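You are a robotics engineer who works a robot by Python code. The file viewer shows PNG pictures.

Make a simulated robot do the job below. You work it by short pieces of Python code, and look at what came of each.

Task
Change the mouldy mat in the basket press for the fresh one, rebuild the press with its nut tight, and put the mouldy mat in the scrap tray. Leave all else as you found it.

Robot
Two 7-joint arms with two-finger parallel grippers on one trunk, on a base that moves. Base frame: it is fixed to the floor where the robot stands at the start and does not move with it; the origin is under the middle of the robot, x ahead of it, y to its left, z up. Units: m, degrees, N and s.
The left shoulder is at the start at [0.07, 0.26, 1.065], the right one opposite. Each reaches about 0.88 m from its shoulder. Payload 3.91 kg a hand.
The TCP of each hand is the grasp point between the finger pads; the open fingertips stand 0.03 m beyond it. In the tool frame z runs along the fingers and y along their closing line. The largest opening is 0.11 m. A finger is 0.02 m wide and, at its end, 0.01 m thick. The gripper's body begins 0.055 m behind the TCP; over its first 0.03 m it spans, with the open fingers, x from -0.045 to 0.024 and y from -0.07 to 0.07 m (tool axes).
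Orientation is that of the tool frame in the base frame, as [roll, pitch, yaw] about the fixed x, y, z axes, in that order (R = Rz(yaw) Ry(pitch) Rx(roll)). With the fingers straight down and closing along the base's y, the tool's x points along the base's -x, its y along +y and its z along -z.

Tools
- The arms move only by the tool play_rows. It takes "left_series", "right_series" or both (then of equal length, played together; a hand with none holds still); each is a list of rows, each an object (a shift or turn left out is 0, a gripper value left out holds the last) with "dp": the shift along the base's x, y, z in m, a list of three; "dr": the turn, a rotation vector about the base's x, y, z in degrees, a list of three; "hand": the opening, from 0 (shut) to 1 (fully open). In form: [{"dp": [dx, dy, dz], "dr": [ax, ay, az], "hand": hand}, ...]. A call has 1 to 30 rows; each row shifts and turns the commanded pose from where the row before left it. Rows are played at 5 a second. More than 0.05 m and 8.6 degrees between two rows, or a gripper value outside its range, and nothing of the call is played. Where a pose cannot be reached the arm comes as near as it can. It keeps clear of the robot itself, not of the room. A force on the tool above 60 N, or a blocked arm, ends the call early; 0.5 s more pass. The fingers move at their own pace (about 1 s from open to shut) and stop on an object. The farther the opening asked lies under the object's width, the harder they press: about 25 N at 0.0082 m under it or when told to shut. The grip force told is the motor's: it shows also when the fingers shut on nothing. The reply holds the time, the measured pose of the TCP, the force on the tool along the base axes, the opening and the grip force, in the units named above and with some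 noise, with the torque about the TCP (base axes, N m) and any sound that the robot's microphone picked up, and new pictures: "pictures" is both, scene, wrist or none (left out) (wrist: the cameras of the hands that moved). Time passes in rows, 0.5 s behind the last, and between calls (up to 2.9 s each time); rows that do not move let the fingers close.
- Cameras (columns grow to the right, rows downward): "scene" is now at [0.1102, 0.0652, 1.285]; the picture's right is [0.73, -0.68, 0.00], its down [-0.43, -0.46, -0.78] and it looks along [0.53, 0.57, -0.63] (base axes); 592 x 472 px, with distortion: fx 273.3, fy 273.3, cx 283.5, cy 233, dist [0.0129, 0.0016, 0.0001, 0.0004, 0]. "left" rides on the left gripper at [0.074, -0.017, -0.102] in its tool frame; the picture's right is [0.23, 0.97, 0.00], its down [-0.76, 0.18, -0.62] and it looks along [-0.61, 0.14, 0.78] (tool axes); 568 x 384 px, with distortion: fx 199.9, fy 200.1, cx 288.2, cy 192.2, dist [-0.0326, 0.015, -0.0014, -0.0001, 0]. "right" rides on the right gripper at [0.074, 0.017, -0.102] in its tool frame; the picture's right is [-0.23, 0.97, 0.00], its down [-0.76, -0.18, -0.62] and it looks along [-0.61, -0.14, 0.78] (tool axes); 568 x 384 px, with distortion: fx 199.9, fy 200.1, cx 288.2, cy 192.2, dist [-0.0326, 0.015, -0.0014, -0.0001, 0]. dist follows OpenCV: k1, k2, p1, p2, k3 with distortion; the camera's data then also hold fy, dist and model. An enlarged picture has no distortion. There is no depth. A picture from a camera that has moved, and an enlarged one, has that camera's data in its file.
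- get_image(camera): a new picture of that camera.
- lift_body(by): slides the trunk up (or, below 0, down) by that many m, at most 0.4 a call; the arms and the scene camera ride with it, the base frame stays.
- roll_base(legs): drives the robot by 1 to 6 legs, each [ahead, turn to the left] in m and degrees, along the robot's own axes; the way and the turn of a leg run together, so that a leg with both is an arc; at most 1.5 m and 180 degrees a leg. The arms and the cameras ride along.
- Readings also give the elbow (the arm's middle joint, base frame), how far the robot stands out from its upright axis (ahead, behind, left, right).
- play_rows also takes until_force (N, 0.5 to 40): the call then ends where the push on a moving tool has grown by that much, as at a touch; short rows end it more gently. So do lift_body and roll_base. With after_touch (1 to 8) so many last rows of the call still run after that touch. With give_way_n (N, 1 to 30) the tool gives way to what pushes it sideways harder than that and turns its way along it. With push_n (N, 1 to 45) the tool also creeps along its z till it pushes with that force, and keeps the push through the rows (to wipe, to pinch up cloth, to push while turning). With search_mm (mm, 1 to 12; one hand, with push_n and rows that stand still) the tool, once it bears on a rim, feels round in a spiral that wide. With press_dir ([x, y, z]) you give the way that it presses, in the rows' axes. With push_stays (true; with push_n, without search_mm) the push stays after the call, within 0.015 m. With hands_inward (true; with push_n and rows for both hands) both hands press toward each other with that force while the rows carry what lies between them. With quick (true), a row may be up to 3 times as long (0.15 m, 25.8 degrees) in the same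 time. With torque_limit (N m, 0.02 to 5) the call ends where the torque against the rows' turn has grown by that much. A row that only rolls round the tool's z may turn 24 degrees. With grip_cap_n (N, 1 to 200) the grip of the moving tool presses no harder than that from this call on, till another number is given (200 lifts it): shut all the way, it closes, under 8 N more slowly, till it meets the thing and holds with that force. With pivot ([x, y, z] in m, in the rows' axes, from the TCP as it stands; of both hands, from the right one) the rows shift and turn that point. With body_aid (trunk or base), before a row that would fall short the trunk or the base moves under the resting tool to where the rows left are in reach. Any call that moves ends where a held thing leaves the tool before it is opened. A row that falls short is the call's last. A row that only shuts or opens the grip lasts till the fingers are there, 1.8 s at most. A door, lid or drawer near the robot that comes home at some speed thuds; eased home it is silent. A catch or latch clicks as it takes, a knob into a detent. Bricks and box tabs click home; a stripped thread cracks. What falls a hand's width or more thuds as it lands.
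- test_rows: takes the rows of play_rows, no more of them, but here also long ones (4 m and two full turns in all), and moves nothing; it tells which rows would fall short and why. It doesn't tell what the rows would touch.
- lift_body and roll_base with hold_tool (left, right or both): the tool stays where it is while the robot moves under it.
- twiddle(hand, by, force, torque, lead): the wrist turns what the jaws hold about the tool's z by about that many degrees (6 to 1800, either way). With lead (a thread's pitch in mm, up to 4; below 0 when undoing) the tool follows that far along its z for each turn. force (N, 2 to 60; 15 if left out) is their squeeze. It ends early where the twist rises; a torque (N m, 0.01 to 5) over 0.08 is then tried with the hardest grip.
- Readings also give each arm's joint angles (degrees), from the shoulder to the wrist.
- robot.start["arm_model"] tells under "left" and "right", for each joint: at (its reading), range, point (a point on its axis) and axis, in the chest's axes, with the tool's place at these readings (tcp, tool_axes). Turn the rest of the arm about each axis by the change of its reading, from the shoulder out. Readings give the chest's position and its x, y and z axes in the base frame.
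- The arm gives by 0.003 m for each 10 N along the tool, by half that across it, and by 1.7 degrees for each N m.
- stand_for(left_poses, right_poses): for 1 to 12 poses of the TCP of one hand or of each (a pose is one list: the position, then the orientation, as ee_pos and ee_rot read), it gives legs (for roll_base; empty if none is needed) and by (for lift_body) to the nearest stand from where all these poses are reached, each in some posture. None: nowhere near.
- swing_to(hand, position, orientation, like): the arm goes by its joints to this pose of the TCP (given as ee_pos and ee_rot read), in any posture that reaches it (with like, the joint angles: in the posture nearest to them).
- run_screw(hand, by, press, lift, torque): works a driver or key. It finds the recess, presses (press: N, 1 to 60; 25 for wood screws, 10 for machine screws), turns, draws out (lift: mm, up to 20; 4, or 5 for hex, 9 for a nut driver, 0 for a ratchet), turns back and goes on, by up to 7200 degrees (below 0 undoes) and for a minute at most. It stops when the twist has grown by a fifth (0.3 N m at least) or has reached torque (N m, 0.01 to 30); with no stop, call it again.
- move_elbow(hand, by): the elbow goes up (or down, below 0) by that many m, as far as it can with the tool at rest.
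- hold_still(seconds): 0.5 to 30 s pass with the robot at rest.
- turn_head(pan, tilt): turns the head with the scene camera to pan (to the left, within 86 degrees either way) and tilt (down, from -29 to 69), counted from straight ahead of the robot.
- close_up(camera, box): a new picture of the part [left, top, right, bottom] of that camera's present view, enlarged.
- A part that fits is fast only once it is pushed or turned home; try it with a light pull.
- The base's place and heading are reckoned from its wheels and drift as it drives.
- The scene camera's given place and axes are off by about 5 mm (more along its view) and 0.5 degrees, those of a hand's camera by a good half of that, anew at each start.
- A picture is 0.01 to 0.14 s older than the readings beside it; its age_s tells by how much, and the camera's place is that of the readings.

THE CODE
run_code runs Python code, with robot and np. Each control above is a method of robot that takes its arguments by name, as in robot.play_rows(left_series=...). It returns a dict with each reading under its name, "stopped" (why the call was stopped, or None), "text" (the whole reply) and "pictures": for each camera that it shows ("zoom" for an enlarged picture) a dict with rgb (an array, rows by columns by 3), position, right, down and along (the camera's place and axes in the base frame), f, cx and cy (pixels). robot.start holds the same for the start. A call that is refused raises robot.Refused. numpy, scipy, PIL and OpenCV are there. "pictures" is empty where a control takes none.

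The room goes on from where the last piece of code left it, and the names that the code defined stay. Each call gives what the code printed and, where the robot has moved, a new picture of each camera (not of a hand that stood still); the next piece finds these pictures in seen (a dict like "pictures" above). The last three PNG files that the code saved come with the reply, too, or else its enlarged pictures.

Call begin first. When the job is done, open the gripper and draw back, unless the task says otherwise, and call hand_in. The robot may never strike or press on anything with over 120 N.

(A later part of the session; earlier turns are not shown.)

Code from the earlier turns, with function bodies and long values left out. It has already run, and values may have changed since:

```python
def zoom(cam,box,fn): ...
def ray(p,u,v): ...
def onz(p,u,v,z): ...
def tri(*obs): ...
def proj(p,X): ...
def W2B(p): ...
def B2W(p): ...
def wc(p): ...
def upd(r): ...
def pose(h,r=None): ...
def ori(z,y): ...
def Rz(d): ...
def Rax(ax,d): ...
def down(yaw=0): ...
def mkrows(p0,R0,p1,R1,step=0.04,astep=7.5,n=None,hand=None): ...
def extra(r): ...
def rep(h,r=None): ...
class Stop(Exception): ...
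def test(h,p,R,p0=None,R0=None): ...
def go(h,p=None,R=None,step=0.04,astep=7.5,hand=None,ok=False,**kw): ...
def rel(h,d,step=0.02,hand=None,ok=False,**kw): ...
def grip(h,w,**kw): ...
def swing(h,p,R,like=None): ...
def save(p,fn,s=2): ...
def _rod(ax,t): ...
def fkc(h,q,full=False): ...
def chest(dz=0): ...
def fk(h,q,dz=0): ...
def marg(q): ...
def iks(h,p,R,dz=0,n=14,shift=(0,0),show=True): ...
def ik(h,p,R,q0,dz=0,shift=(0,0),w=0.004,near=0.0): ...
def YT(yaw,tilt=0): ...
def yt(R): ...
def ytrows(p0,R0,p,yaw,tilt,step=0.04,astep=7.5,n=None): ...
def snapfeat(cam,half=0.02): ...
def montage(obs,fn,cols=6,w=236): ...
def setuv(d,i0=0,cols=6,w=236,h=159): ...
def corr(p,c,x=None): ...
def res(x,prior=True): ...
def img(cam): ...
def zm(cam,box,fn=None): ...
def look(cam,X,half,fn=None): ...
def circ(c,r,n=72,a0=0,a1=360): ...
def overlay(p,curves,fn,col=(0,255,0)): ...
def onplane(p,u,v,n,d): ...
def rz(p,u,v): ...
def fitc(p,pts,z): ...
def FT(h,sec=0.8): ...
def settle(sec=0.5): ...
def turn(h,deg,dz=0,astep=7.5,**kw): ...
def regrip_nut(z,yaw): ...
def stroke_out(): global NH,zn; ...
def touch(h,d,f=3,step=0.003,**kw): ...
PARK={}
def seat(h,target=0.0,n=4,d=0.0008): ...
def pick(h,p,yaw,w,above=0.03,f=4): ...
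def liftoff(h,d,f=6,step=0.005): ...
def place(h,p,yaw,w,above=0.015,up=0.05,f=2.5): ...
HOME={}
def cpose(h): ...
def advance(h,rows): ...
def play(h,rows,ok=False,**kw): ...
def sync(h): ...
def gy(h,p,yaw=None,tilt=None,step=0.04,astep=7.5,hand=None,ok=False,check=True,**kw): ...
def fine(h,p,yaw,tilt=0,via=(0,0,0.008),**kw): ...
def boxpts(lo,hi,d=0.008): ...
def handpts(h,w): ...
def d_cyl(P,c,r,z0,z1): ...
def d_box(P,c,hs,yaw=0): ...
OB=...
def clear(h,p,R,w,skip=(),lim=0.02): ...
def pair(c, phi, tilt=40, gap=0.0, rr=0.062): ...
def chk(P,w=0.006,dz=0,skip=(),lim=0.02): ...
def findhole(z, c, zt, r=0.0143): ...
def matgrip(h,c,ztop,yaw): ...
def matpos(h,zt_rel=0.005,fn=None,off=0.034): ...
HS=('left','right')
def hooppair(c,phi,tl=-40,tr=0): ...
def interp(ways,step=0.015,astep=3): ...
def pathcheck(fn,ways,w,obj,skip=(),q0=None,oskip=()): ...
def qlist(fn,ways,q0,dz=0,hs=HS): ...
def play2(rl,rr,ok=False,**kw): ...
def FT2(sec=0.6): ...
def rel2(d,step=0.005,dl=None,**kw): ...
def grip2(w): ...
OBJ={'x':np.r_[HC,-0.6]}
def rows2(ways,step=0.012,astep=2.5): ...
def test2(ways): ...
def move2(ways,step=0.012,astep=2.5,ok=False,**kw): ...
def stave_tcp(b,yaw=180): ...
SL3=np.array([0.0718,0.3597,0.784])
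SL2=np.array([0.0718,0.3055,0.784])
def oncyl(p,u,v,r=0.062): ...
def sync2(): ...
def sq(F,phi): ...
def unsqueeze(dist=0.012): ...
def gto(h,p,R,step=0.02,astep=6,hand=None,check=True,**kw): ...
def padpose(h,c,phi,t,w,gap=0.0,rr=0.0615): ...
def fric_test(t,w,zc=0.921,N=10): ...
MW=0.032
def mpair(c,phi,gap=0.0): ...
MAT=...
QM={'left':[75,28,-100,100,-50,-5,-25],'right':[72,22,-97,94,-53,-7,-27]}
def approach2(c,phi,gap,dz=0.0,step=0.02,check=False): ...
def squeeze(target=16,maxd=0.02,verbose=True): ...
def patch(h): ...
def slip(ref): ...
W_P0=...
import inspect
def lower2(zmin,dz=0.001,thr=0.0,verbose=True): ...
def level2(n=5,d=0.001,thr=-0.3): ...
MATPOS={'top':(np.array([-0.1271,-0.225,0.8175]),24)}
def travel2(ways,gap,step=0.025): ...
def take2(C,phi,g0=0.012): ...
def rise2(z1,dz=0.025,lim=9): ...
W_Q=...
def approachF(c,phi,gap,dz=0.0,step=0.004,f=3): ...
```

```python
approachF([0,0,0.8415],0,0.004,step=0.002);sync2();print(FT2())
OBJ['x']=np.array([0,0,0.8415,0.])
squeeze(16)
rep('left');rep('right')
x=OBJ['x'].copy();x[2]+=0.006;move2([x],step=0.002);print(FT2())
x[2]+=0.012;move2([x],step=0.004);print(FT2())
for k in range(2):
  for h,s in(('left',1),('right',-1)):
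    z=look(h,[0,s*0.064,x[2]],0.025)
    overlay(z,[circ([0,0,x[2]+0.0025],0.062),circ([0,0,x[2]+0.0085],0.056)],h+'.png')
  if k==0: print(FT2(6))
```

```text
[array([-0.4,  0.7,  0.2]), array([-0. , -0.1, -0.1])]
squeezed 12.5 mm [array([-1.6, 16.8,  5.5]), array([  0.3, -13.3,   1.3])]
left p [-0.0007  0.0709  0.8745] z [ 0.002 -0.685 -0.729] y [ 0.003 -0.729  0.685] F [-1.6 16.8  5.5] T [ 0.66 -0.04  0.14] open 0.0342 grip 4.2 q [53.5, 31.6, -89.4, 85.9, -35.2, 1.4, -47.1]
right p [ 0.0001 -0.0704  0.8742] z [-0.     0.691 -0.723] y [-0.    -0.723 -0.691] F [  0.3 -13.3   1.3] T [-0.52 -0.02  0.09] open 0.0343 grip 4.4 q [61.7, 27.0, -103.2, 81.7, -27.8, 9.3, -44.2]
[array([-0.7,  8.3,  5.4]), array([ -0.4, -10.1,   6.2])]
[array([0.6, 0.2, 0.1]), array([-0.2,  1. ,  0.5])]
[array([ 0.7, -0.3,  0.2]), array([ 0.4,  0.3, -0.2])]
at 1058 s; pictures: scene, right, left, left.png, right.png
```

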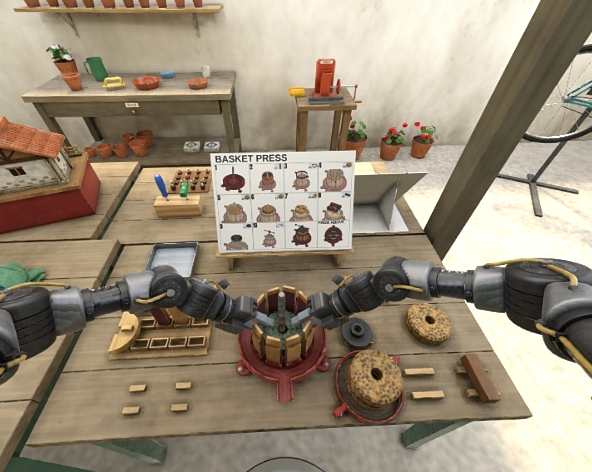

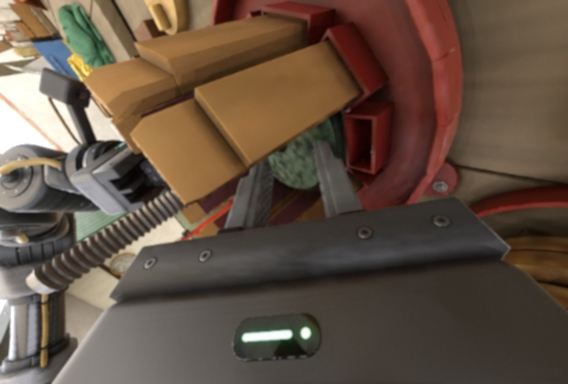

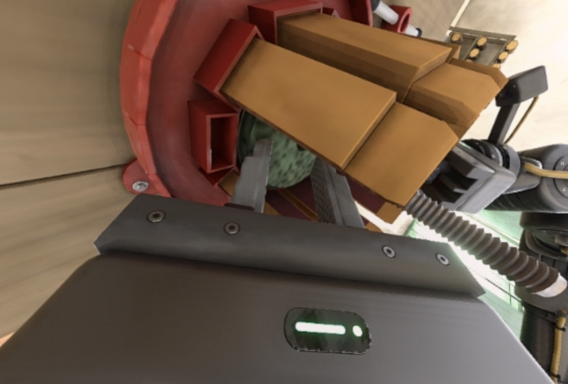

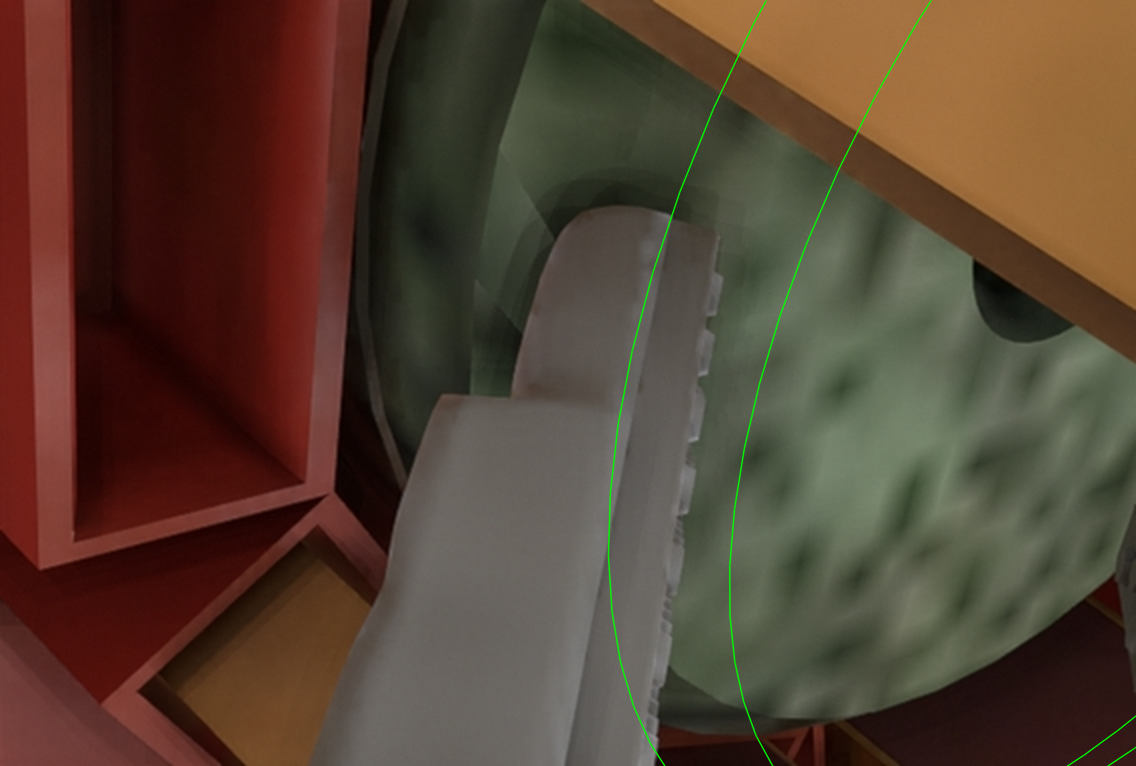

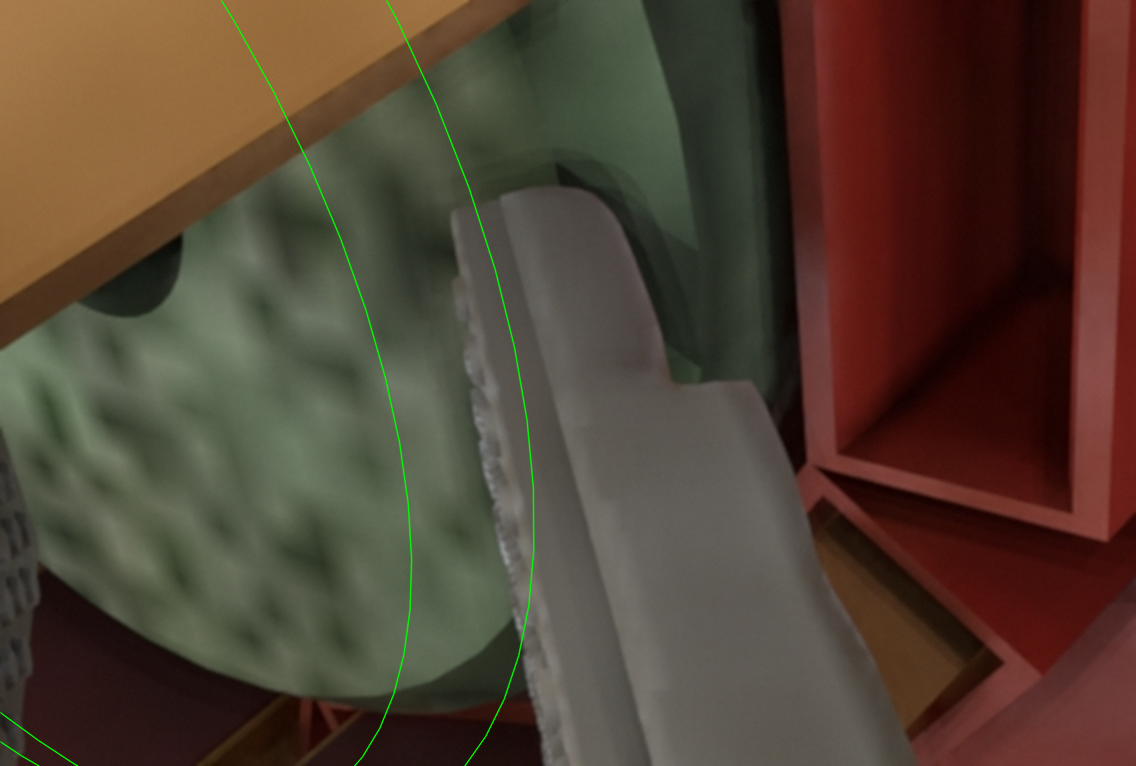

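```python
approach2([0,0,0.865],0,0.012,step=0.006);sync2()
approach2([0,0,0.95],0,0.02);approach2([0,0,1.04],0,0.05);sync2()
MT=27
import types
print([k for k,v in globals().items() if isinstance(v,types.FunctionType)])
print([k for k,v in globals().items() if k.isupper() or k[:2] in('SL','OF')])
for k in ('SL1','SL2','SL3','SL4','OFF','OFF5','ST_T'): print(k,globals().get(k))
print({k:(v[0].round(4),np.round(yt(v[1]),1)) for k,v in HOME.items() if k[:2]=='st'})
print({k:(v[0].round(4),np.round(yt(v[1]),1)) for k,v in PARK.items() if k[:2]=='st'})
```

```text
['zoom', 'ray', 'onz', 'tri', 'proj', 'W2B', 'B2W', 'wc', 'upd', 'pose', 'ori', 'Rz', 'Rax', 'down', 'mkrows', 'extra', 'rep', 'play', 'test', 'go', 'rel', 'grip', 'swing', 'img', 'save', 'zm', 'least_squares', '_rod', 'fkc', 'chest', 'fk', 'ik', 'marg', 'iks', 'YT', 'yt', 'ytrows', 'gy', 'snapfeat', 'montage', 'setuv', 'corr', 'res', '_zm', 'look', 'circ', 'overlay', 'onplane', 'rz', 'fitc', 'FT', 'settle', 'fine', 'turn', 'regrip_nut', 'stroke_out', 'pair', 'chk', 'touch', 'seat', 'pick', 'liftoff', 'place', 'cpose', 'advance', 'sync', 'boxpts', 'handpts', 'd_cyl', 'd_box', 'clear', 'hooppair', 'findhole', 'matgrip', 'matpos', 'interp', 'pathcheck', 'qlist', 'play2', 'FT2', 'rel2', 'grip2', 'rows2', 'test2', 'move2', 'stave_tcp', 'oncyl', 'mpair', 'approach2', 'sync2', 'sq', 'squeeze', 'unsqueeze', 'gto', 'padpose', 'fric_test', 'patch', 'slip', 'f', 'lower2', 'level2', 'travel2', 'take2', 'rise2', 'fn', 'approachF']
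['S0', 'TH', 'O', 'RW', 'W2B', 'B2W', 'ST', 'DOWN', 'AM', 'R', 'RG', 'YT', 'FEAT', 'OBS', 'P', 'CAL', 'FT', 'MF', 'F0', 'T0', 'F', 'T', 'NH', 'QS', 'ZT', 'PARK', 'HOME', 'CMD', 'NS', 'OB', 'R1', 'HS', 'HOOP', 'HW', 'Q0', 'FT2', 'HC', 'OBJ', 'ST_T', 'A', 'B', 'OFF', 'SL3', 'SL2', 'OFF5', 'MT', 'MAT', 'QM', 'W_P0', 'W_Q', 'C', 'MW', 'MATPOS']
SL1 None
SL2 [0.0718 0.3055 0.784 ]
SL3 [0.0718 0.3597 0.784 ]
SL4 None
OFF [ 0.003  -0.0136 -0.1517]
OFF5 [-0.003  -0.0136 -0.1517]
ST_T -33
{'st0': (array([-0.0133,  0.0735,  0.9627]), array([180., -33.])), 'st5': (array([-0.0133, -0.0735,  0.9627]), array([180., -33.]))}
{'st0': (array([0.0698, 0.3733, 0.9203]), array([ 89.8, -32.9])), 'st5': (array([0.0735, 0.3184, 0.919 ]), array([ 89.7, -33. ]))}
at 1063 s; pictures: scene, right, left
```

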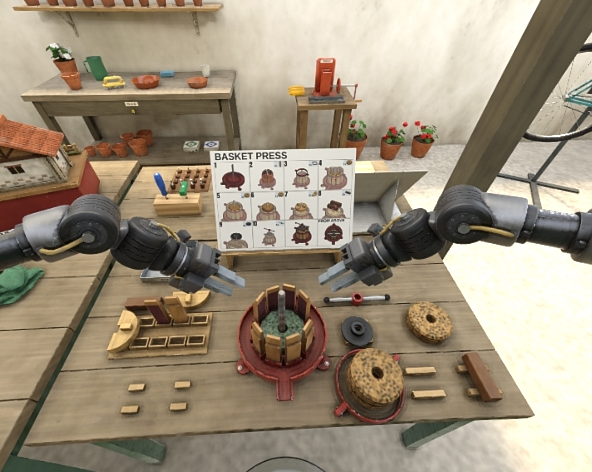

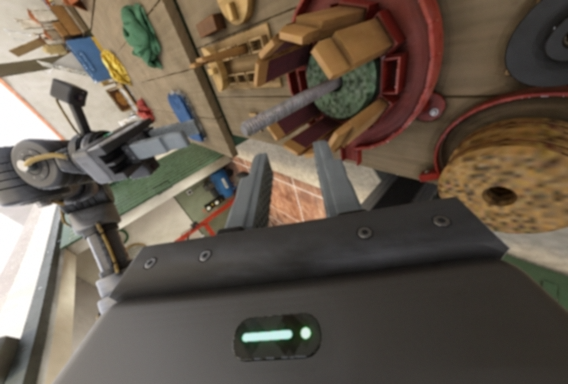

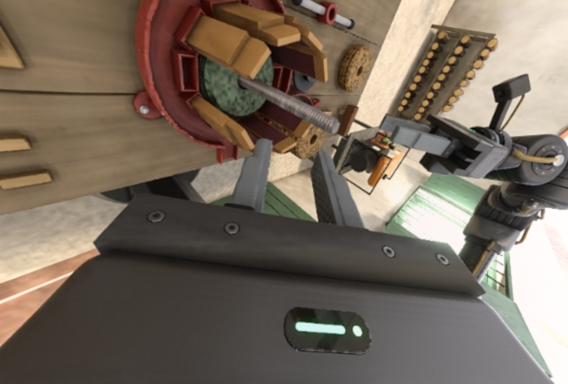

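```python
def stpose(i,tilt=-33):
    # left hand, closing radially on the tongue of stave i
    ang=36*i
    if i in(0,1,2,9,8): D=Rz(ang);yaw=180+(ang if ang<180 else ang-360);b=0.0735
    else: D=Rz(ang-180);yaw=ang;b=-0.0735
    return D@np.array([0.003,b,0.9375])-YT(yaw,tilt)@[0,0,0.03],yaw
SLA=np.array([0.0718,0.251,0.784]);SLB=np.array([0.0075,0.251,0.784])
for i in (1,4):
    p,yaw=stpose(i);print(i,p,yaw,clear('left',p,YT(yaw,-33),0.022,skip=('st%d'%i,'hoop')))
    iks('left',p,YT(yaw,-33),n=5)
    iks('left',p+[0,0,0.05],YT(yaw,-33),n=1)
for S in (SLA,SLB):
    p=np.array([S[0],S[1]+0.0136,0.920]);print(p,clear('left',p,YT(90,-33),0.022));iks('left',p,YT(90,-33),n=5)
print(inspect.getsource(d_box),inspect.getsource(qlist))
z=look('scene',[0.04,0.33,0.80],0.11,'a.png')
def rect(c,ha,hb,z,ang=0): return (np.array([[-ha,-hb,0],[ha,-hb,0],[ha,hb,0],[-ha,hb,0],[-ha,-hb,0]])@Rz(ang).T)+[c[0],c[1],z]
overlay(z,[rect(S,0.01,0.0205,0.784) for S in (SLA,SLB,SL2,SL3)],'a.png')
```

```text
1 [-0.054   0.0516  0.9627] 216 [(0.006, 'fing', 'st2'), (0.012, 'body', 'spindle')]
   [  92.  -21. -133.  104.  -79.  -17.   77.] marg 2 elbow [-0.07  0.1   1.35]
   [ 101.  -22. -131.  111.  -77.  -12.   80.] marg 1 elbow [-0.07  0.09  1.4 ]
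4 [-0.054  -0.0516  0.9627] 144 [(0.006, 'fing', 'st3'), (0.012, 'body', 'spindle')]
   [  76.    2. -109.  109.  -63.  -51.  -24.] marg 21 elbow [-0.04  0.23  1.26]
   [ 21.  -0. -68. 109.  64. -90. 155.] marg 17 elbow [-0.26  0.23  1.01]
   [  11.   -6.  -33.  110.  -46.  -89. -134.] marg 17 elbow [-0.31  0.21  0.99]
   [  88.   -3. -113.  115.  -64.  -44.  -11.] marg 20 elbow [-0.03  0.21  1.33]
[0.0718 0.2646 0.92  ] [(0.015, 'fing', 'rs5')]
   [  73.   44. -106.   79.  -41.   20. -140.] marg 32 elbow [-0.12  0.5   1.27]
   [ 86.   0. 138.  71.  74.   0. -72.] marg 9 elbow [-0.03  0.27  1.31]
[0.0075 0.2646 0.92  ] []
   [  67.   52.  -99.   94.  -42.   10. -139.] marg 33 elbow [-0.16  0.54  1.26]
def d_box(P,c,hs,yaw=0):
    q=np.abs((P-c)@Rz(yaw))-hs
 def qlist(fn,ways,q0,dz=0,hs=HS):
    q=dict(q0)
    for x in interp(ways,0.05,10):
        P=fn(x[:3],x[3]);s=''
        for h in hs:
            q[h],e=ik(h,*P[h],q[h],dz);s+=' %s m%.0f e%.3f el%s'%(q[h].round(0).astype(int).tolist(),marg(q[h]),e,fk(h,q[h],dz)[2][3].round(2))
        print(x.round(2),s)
at 1063 s; pictures: a.png
```

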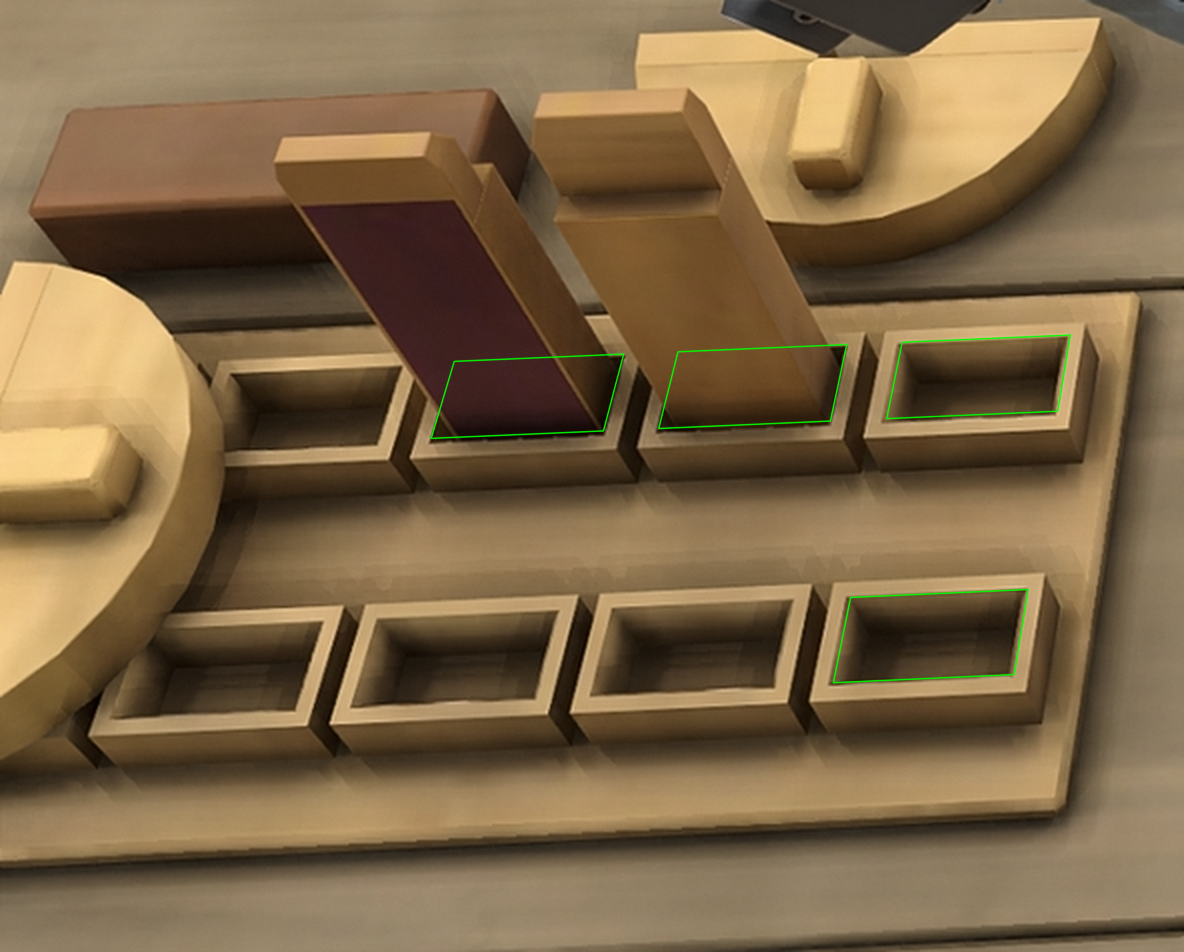

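```python
q0=np.array([73,30,-106,90,-45,-5,-30.])
for tilt in (-33,-20,-10,0,10,20):
    yaw=216;tip=Rz(36)@np.array([0.0,0.0735,0.9375-0.002])
    p=tip-YT(yaw,tilt)@[0,0,0.03]
    o=[]
    for dz in (0,0.06):
        q,e=ik('left',p+[0,0,dz],YT(yaw,tilt),q0);o.append((round(marg(q)),round(e,4)))
    for S in (SLA,SLB):
        tipr=np.array([S[0],S[1],0.8935]);pr=tipr-YT(90,tilt)@[0,0,0.03]
        q,e=ik('left',pr,YT(90,tilt),[73,44,-106,79,-41,20,-140]);o.append((round(marg(q)),round(e,4)))
        q,e=ik('left',pr+[0,0,0.1],YT(90,tilt),q);o.append((round(marg(q)),round(e,4)))
    print(tilt,o,clear('left',p,YT(yaw,tilt),0.022,skip=('st1','hoop')))
```

```text
-33 [(1, np.float64(0.0002)), (1, np.float64(0.0002)), (31, np.float64(0.0)), (34, np.float64(0.0)), (32, np.float64(0.0)), (33, np.float64(0.0))] [(0.003, 'fing', 'st2'), (0.015, 'body', 'spindle')]
-20 [(13, np.float64(0.0001)), (13, np.float64(0.0001)), (33, np.float64(0.0)), (27, np.float64(0.0)), (32, np.float64(0.0)), (26, np.float64(0.0))] [(-0.003, 'body', 'spindle'), (0.008, 'fing', 'st2')]
-10 [(18, np.float64(0.0)), (19, np.float64(0.0)), (27, np.float64(0.0)), (23, np.float64(0.0)), (26, np.float64(0.0)), (22, np.float64(0.0))] [(-0.006, 'body', 'spindle'), (0.012, 'fing', 'st2')]
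0 [(21, np.float64(0.0)), (22, np.float64(0.0)), (22, np.float64(0.0)), (20, np.float64(0.0)), (21, np.float64(0.0)), (19, np.float64(0.0))] [(-0.005, 'body', 'spindle'), (0.015, 'fing', 'st2')]
10 [(23, np.float64(0.0)), (24, np.float64(0.0)), (18, np.float64(0.0)), (17, np.float64(0.0)), (18, np.float64(0.0)), (17, np.float64(0.0))] [(-0.006, 'body', 'spindle'), (0.016, 'fing', 'st2')]
20 [(25, np.float64(0.0)), (25, np.float64(0.0)), (14, np.float64(0.0)), (14, np.float64(0.0)), (14, np.float64(0.0)), (14, np.float64(0.0))] [(-0.003, 'body', 'spindle'), (0.016, 'fing', 'st2')]
at 1063 s; pictures: none, as the robot has not moved
```

```python
def chkst(h,i,yaw,tilt,ryaw,off,S,q0):
    ang=90+36*i;tip=Rz(ang)@np.array([0.0735,0,0.9375])+off*Rz(yaw)@np.array([-1,0,0.])
    p=tip-YT(yaw,tilt)@[0,0,0.03];o=[];q=q0
    for dz in (0,0.06,0.15):
        q,e=ik(h,p+[0,0,dz],YT(yaw,tilt),q);o.append((round(marg(q)),round(float(e),4)))
    pr=np.array([S[0],S[1],0.8935])+off*Rz(ryaw)@np.array([-1,0,0.])-YT(ryaw,tilt)@[0,0,0.03]
    for k in np.linspace(0,1,6): q,e=ik(h,(1-k)*(p+[0,0,0.15])+k*(pr+[0,0,0.15]),YT(yaw+k*(ryaw-yaw),tilt),q);o.append((round(marg(q)),round(float(e),4)))
    q,e=ik(h,pr,YT(ryaw,tilt),q);o.append((round(marg(q)),round(float(e),4)))
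    print(h,i,yaw,tilt,ryaw,p.round(4),o,q.round(0));print('   ',clear(h,p,YT(yaw,tilt),0.022,skip=('st%d'%i,'hoop')),clear(h,pr,YT(ryaw,tilt),0.022))
print(Rz(180)@[-1,0,0],YT(180,-33)[:,2])
for S in (SLA,SLB):
    chkst('left',1,216,33,270,-0.003,S,q0)
    chkst('right',1,216,-33,270,0.003,S,np.array([72,22,-97,94,-53,-7,-27.]))
    chkst('left',4,144,-33,90,0.003,S,q0)
```

```text
[ 1. -0.  0.] [ 0.5446 -0.     -0.8387]
left 1 216 33 270 [-0.0324  0.0673  0.9627] [(26, 0.0), (27, 0.0), (27, 0.0), (27, 0.0), (27, 0.0), (27, 0.0), (28, 0.0), (28, 0.0), (29, 0.0), (33, 0.0)] [ 66.  45. -91.  77. -51.  16.  33.]
    [(0.012, 'body', 'spindle'), (0.014, 'fing', 'st2')] [(0.015, 'fing', 'rs5')]
right 1 216 -33 270 [-0.054   0.0516  0.9627] [(23, 0.0001), (21, 0.0001), (19, 0.0001), (19, 0.0001), (22, 0.0), (21, 0.0), (18, 0.0), (12, 0.0001), (1, 0.0019), (1, 0.0273)] [  71.  -22. -113.   37.  -35.   16. -114.]
    [(0.006, 'fing', 'st2'), (0.012, 'body', 'spindle')] []
left 4 144 -33 90 [-0.054  -0.0516  0.9627] [(21, 0.0001), (20, 0.0001), (18, 0.0001), (18, 0.0001), (18, 0.0), (19, 0.0), (26, 0.0), (32, 0.0), (31, 0.0), (32, 0.0)] [  73.   44. -106.   79.  -40.   20. -140.]
    [(0.006, 'fing', 'st3'), (0.012, 'body', 'spindle')] [(0.015, 'fing', 'rs5')]
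left 1 216 33 270 [-0.0324  0.0673  0.9627] [(26, 0.0), (27, 0.0), (27, 0.0), (27, 0.0), (27, 0.0), (28, 0.0), (28, 0.0), (28, 0.0), (29, 0.0), (35, 0.0)] [ 60.  52. -87.  93. -49.   7.  37.]
    [(0.012, 'body', 'spindle'), (0.014, 'fing', 'st2')] []
right 1 216 -33 270 [-0.054   0.0516  0.9627] [(23, 0.0001), (21, 0.0001), (19, 0.0001), (19, 0.0001), (21, 0.0), (21, 0.0), (18, 0.0), (13, 0.0), (6, 0.0001), (2, 0.0002)] [  66.  -21.  -99.   43.  -45.    1. -122.]
    [(0.006, 'fing', 'st2'), (0.012, 'body', 'spindle')] []
left 4 144 -33 90 [-0.054  -0.0516  0.9627] [(21, 0.0001), (20, 0.0001), (18, 0.0001), (18, 0.0001), (15, 0.0), (14, 0.0), (18, 0.0), (25, 0.0), (30, 0.0), (33, 0.0)] [  67.   52.  -99.   94.  -42.   10. -139.]
    [(0.006, 'fing', 'st3'), (0.012, 'body', 'spindle')] []
at 1063 s; pictures: none, as the robot has not moved
```

```python
p,R=padpose('right',[-0.05,-0.24,1.07],0,27,MW,0)
gto('right',p,R,step=0.03)
gto('left',[-0.03,0.10,1.08],YT(190,15),step=0.025)
P1=np.array([-0.0324,0.0673,0.9627])
fine('left',P1+[0,0,0.035],216,33,hand=0.022)
def stave_edges(c,ang,z0):
    # c: foot centre xy, ang: direction of the outer face, z0: foot height
    D=Rz(ang);T=lambda L:np.array(L)@D.T+[c[0],c[1],z0]
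    E=[T([[-.0075,-.018,0],[.0075,-.018,0],[.0075,.018,0],[-.0075,.018,0],[-.0075,-.018,0]])]
    for s in(-1,1): E.append(T([[-.0075,s*.018,0],[-.0075,s*.018,.136],[-.0075,s*.014,.14],[.0015,s*.014,.14],[.0015,s*.018,.136],[.0015,s*.018,.11],[.0075,s*.018,.11],[.0075,s*.018,0]]))
    for x in(-.0075,.0015): E.append(T([[x,-.014,.14],[x,.014,.14]]))
    return E
def stc(i): return (Rz(90+36*i)@[0.0765,0,0])[:2]
z=look('left',[*stc(1),0.92],0.05);overlay(z,stave_edges(stc(1),126,0.81),'a.png')
z=look('scene',[*stc(1),0.89],0.08);overlay(z,stave_edges(stc(1),126,0.81)+stave_edges(stc(2),162,0.81),'b.png')
```

```text
at 1071 s; pictures: scene, right, left, a.png, b.png
```

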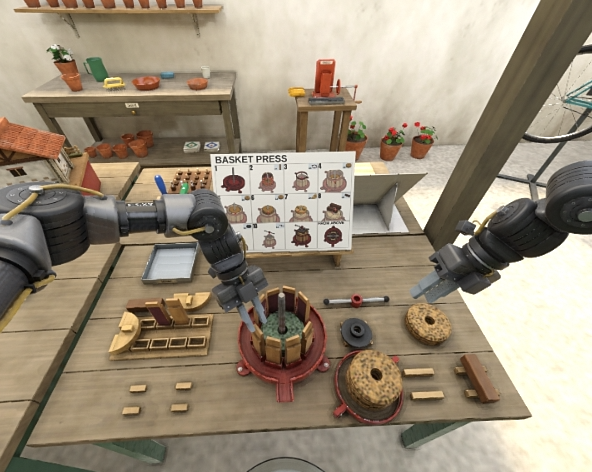

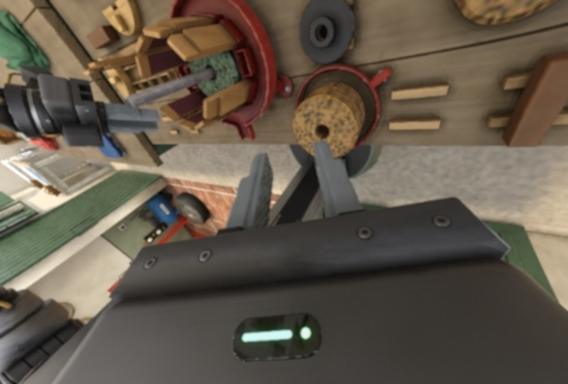

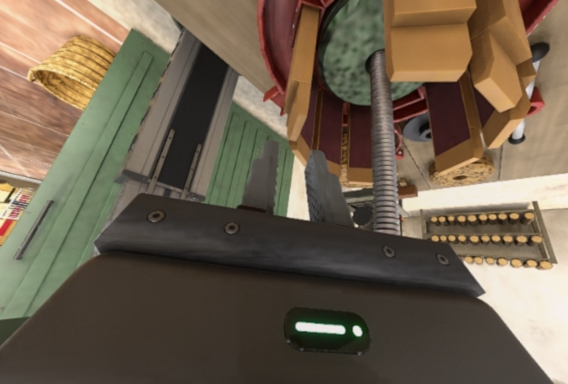

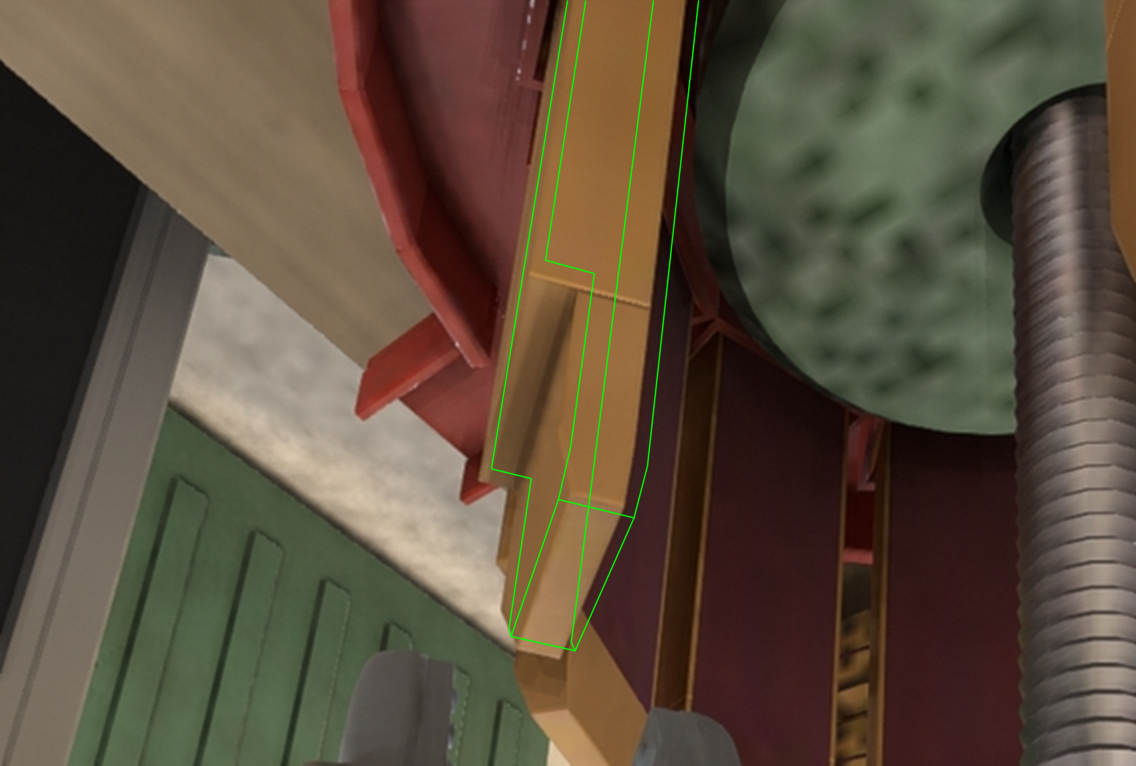

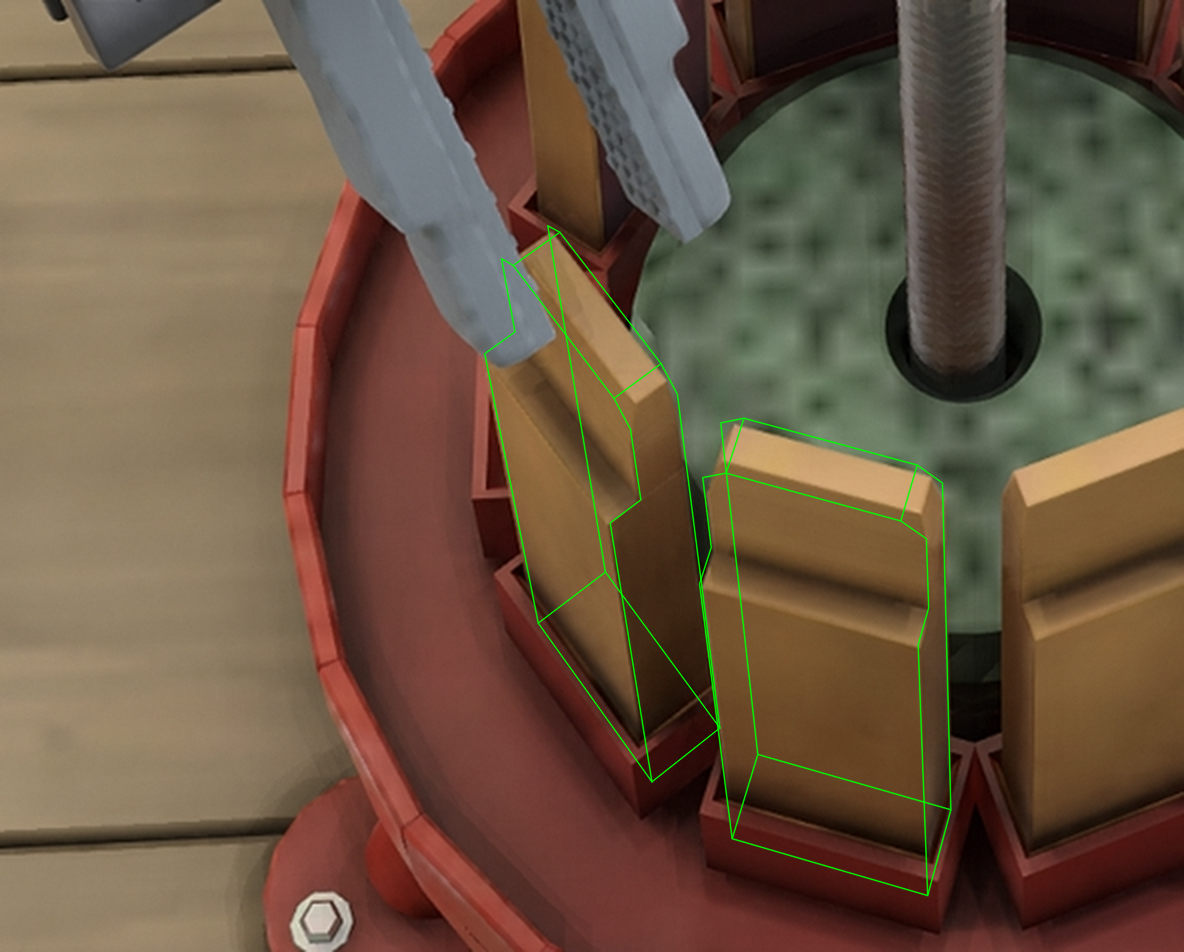

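```python
P1=np.array([-0.0324,0.0673,0.9627])+Rz(126)@[0.001,0,-0.004]
print(clear('left',P1,YT(216,33),0.022,skip=('st1','hoop')))
gy('left',P1+[0,0,0.03],216,33);settle();sync('left')
r=touch('left',[0,0,-0.03],f=3,step=0.005)
if r['stopped']: rep('left');raise Stop('touch')
settle();sync('left');gy('left',P1,216,33,check=False)
grip('left',0);F,T=FT('left',.6);print(F.round(1),T.round(2));rep('left')
HOME['st1']=cpose('left')
liftoff('left',0.035)
p,R=pose('left');D=p-P1
c=Rz(126)@[0.0775,0,0]+D
z=look('scene',[c[0],c[1],0.89],0.08);overlay(z,stave_edges(c,126,0.81+D[2]),'b.png')
z=look('left',[c[0],c[1],0.86],0.04);overlay(z,stave_edges(c,126,0.81+D[2]),'a.png')
```

```text
[(0.012, 'body', 'spindle'), (0.014, 'fing', 'st2')]
[ 0.1 -0.  -0.1] [ 0.05  0.03 -0.01]
left p [-0.0329  0.0677  0.9588] z [-0.442 -0.319 -0.839] y [ 0.589 -0.808 -0.003] F [ 0.1 -0.  -0.1] T [ 0.05  0.03 -0.01] open 0.008 grip 25.4 q [78.5, 17.5, -105.6, 83.4, -61.5, 23.2, 15.6]
lifted [ 0.1  0.1 -1. ] [-0.02 -0.   -0.01] 0.008
at 1079 s; pictures: scene, left, b.png, a.png
```

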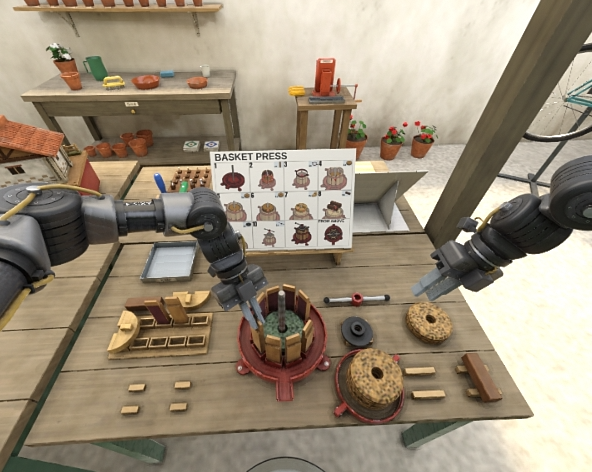

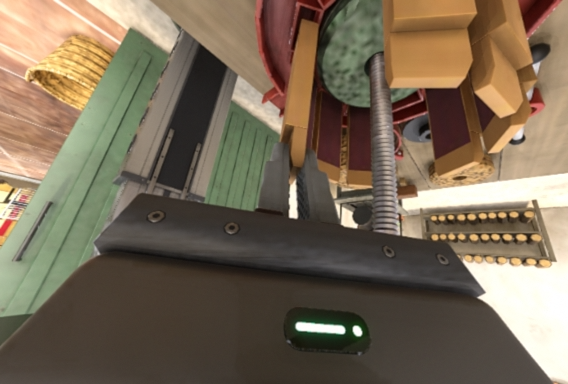

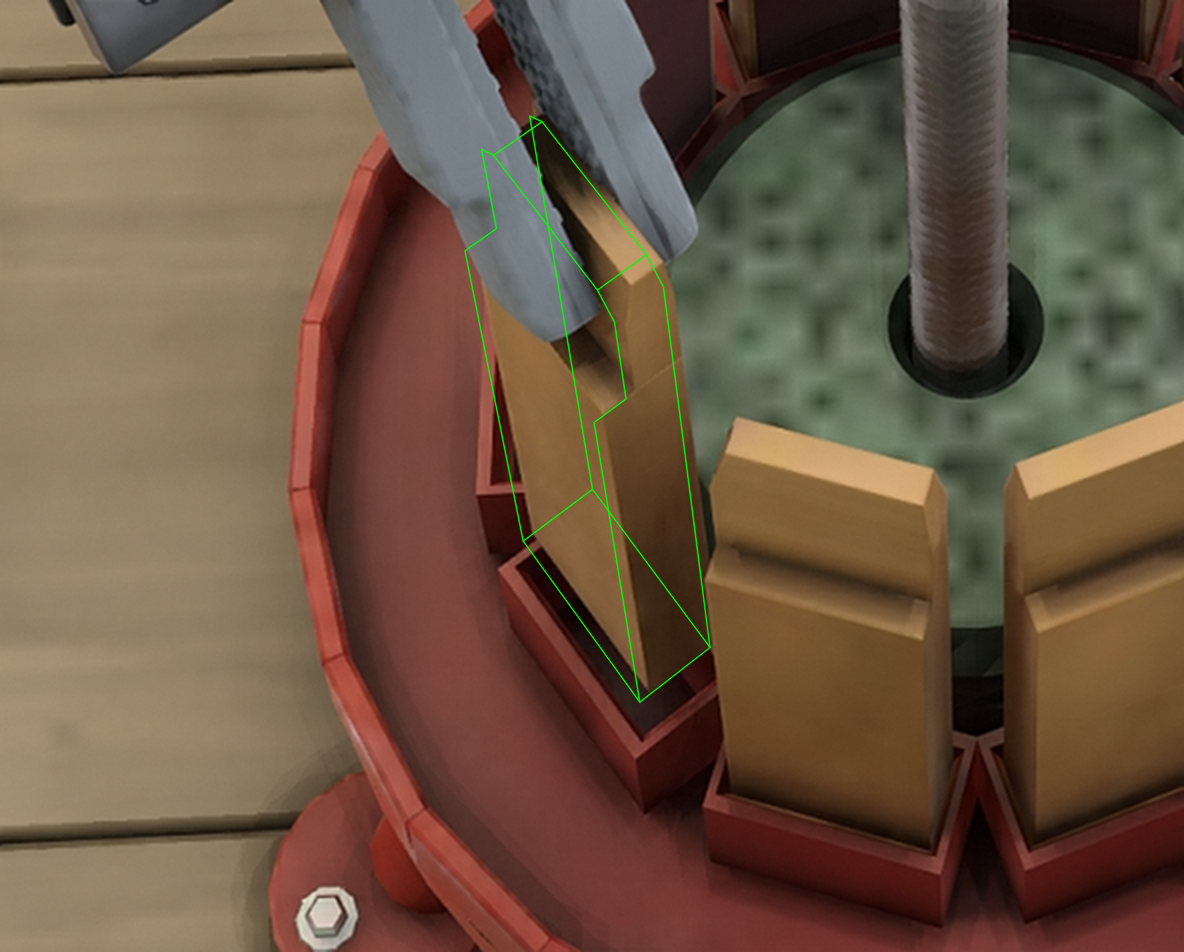

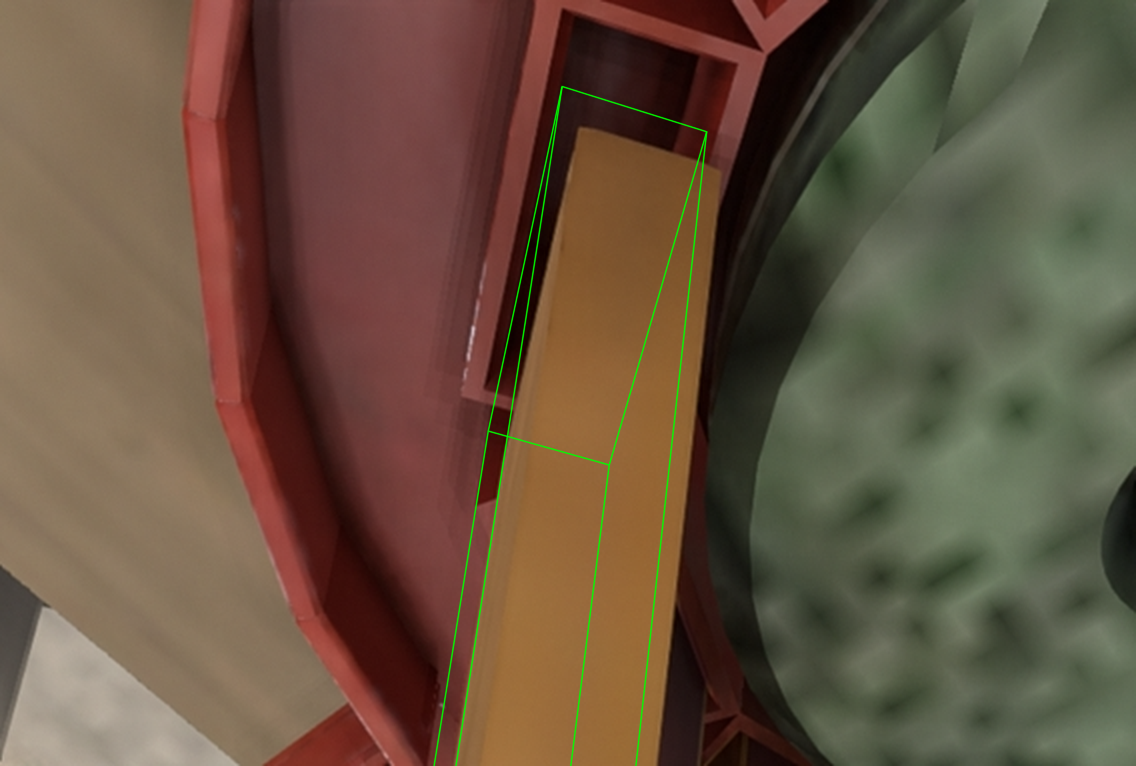

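```python
zl=z
zs=look('scene',[c[0],c[1],0.845],0.035,'b.png')
for uv in((580,127),(721,171)):
    print([ (Rz(-126)@onz(zl,*uv,zz)).round(4) for zz in (0.845,0.85,0.855)])
print(pose('left')[0]-P1)
```

```text
[array([ 0.0822, -0.015 ,  0.845 ]), array([ 0.0825, -0.0178,  0.85  ]), array([ 0.0827, -0.0207,  0.855 ])]
[array([ 0.0673, -0.0149,  0.845 ]), array([ 0.0679, -0.0178,  0.85  ]), array([ 0.0685, -0.0207,  0.855 ])]
[ 0.     -0.0002  0.0351]
at 1079 s; pictures: b.png
```

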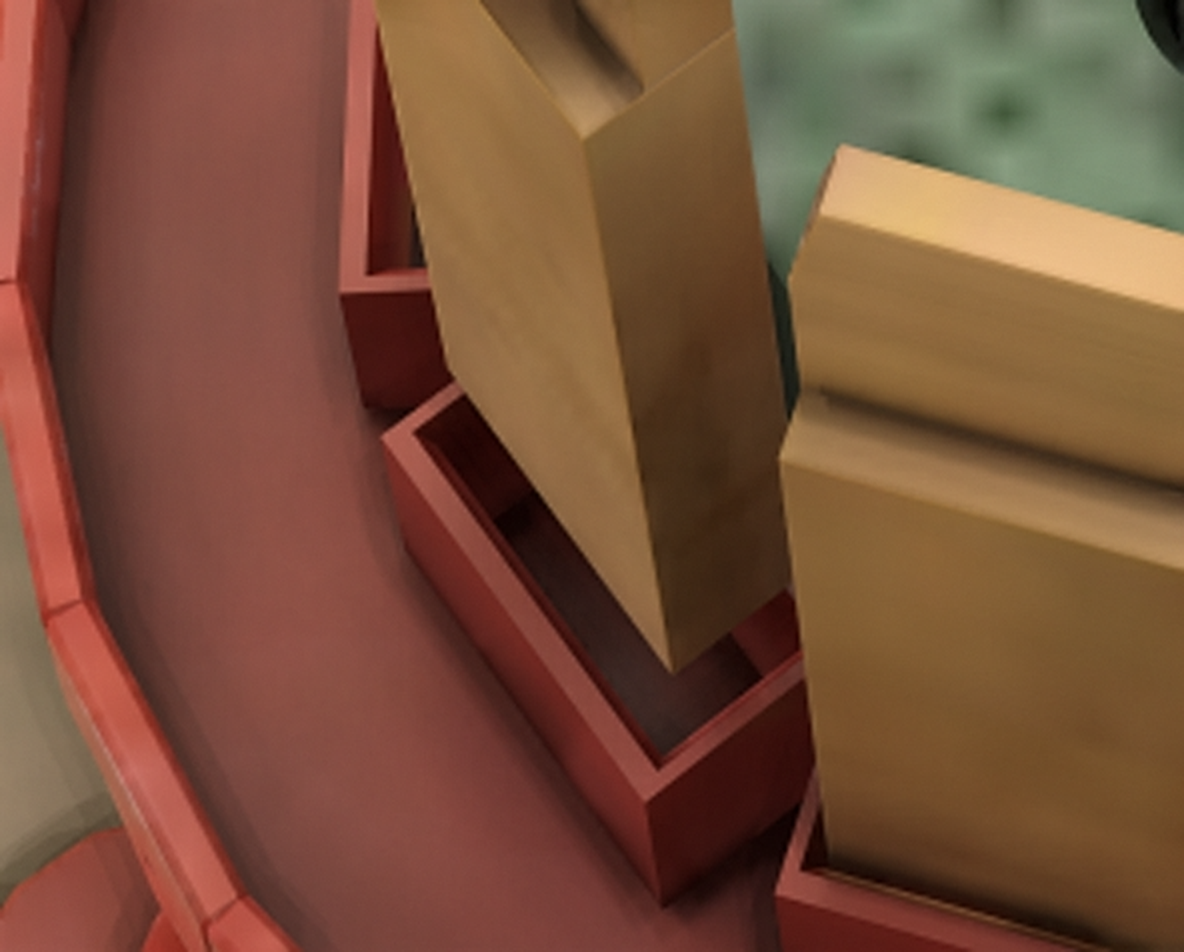

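```python
X,e=tri((zl,580,127),(zs,448,368));print((Rz(-126)@X).round(4),e)
print((Rz(-126)@onz(zs,673,675,X[2])).round(4))
for uv in((415,431),(663,761)): print('sock',(Rz(-126)@onz(zs,*uv,0.835)).round(4))
for uv in((562,9),(738,64),(486,387)): print('sockL',(Rz(-126)@onz(zl,*uv,0.835)).round(4))
X2,e=tri((zl,562,9),(zs,415,431));print((Rz(-126)@X2).round(4),e)
```

```text
[ 0.0827 -0.0167  0.848 ] [0.0004, 0.0004]
[0.083  0.0189 0.848 ]
sock [ 0.0866 -0.019   0.835 ]
sock [0.0859 0.02   0.835 ]
sockL [ 0.0861 -0.0186  0.835 ]
sockL [ 0.0675 -0.0188  0.835 ]
sockL [0.0858 0.0203 0.835 ]
[ 0.0864 -0.0189  0.8353] [0.0003, 0.0003]
at 1079 s; pictures: none, as the robot has not moved
```

```python
p,R=cpose('left');foot=Rz(126)@np.array([0.0755,0.0011,0.848]);FO=R.T@(foot-p);print(FO)
del OB['st1']
rel('left',[0,0,0.025],step=0.01)
rel('left',Rz(126)@[0.04,0,0],step=0.012)
def foot_tcp(c,yaw,tilt): return np.array(c,float)-YT(yaw,tilt)@FO
gy('left',foot_tcp([0.0,0.18,0.875],245,33),245,33,step=0.02)
gy('left',foot_tcp([SLA[0],SLA[1]-0.003,0.85],270,33),270,33,step=0.02)
fine('left',foot_tcp([SLA[0],SLA[1],0.790],270,33),270,33)
zs=look('scene',[SLA[0],SLA[1],0.79],0.035);overlay(zs,[rect(SLA,0.0075,0.018,0.790),rect(SLA,0.01,0.0205,0.784)],'b.png')
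zl=look('left',[SLA[0],SLA[1],0.79],0.035);overlay(zl,[rect(SLA,0.0075,0.018,0.790),rect(SLA,0.01,0.0205,0.784)],'a.png')
```

```text
[ 0.0672 -0.001   0.1301]
at 1088 s; pictures: scene, left, b.png, a.png
```

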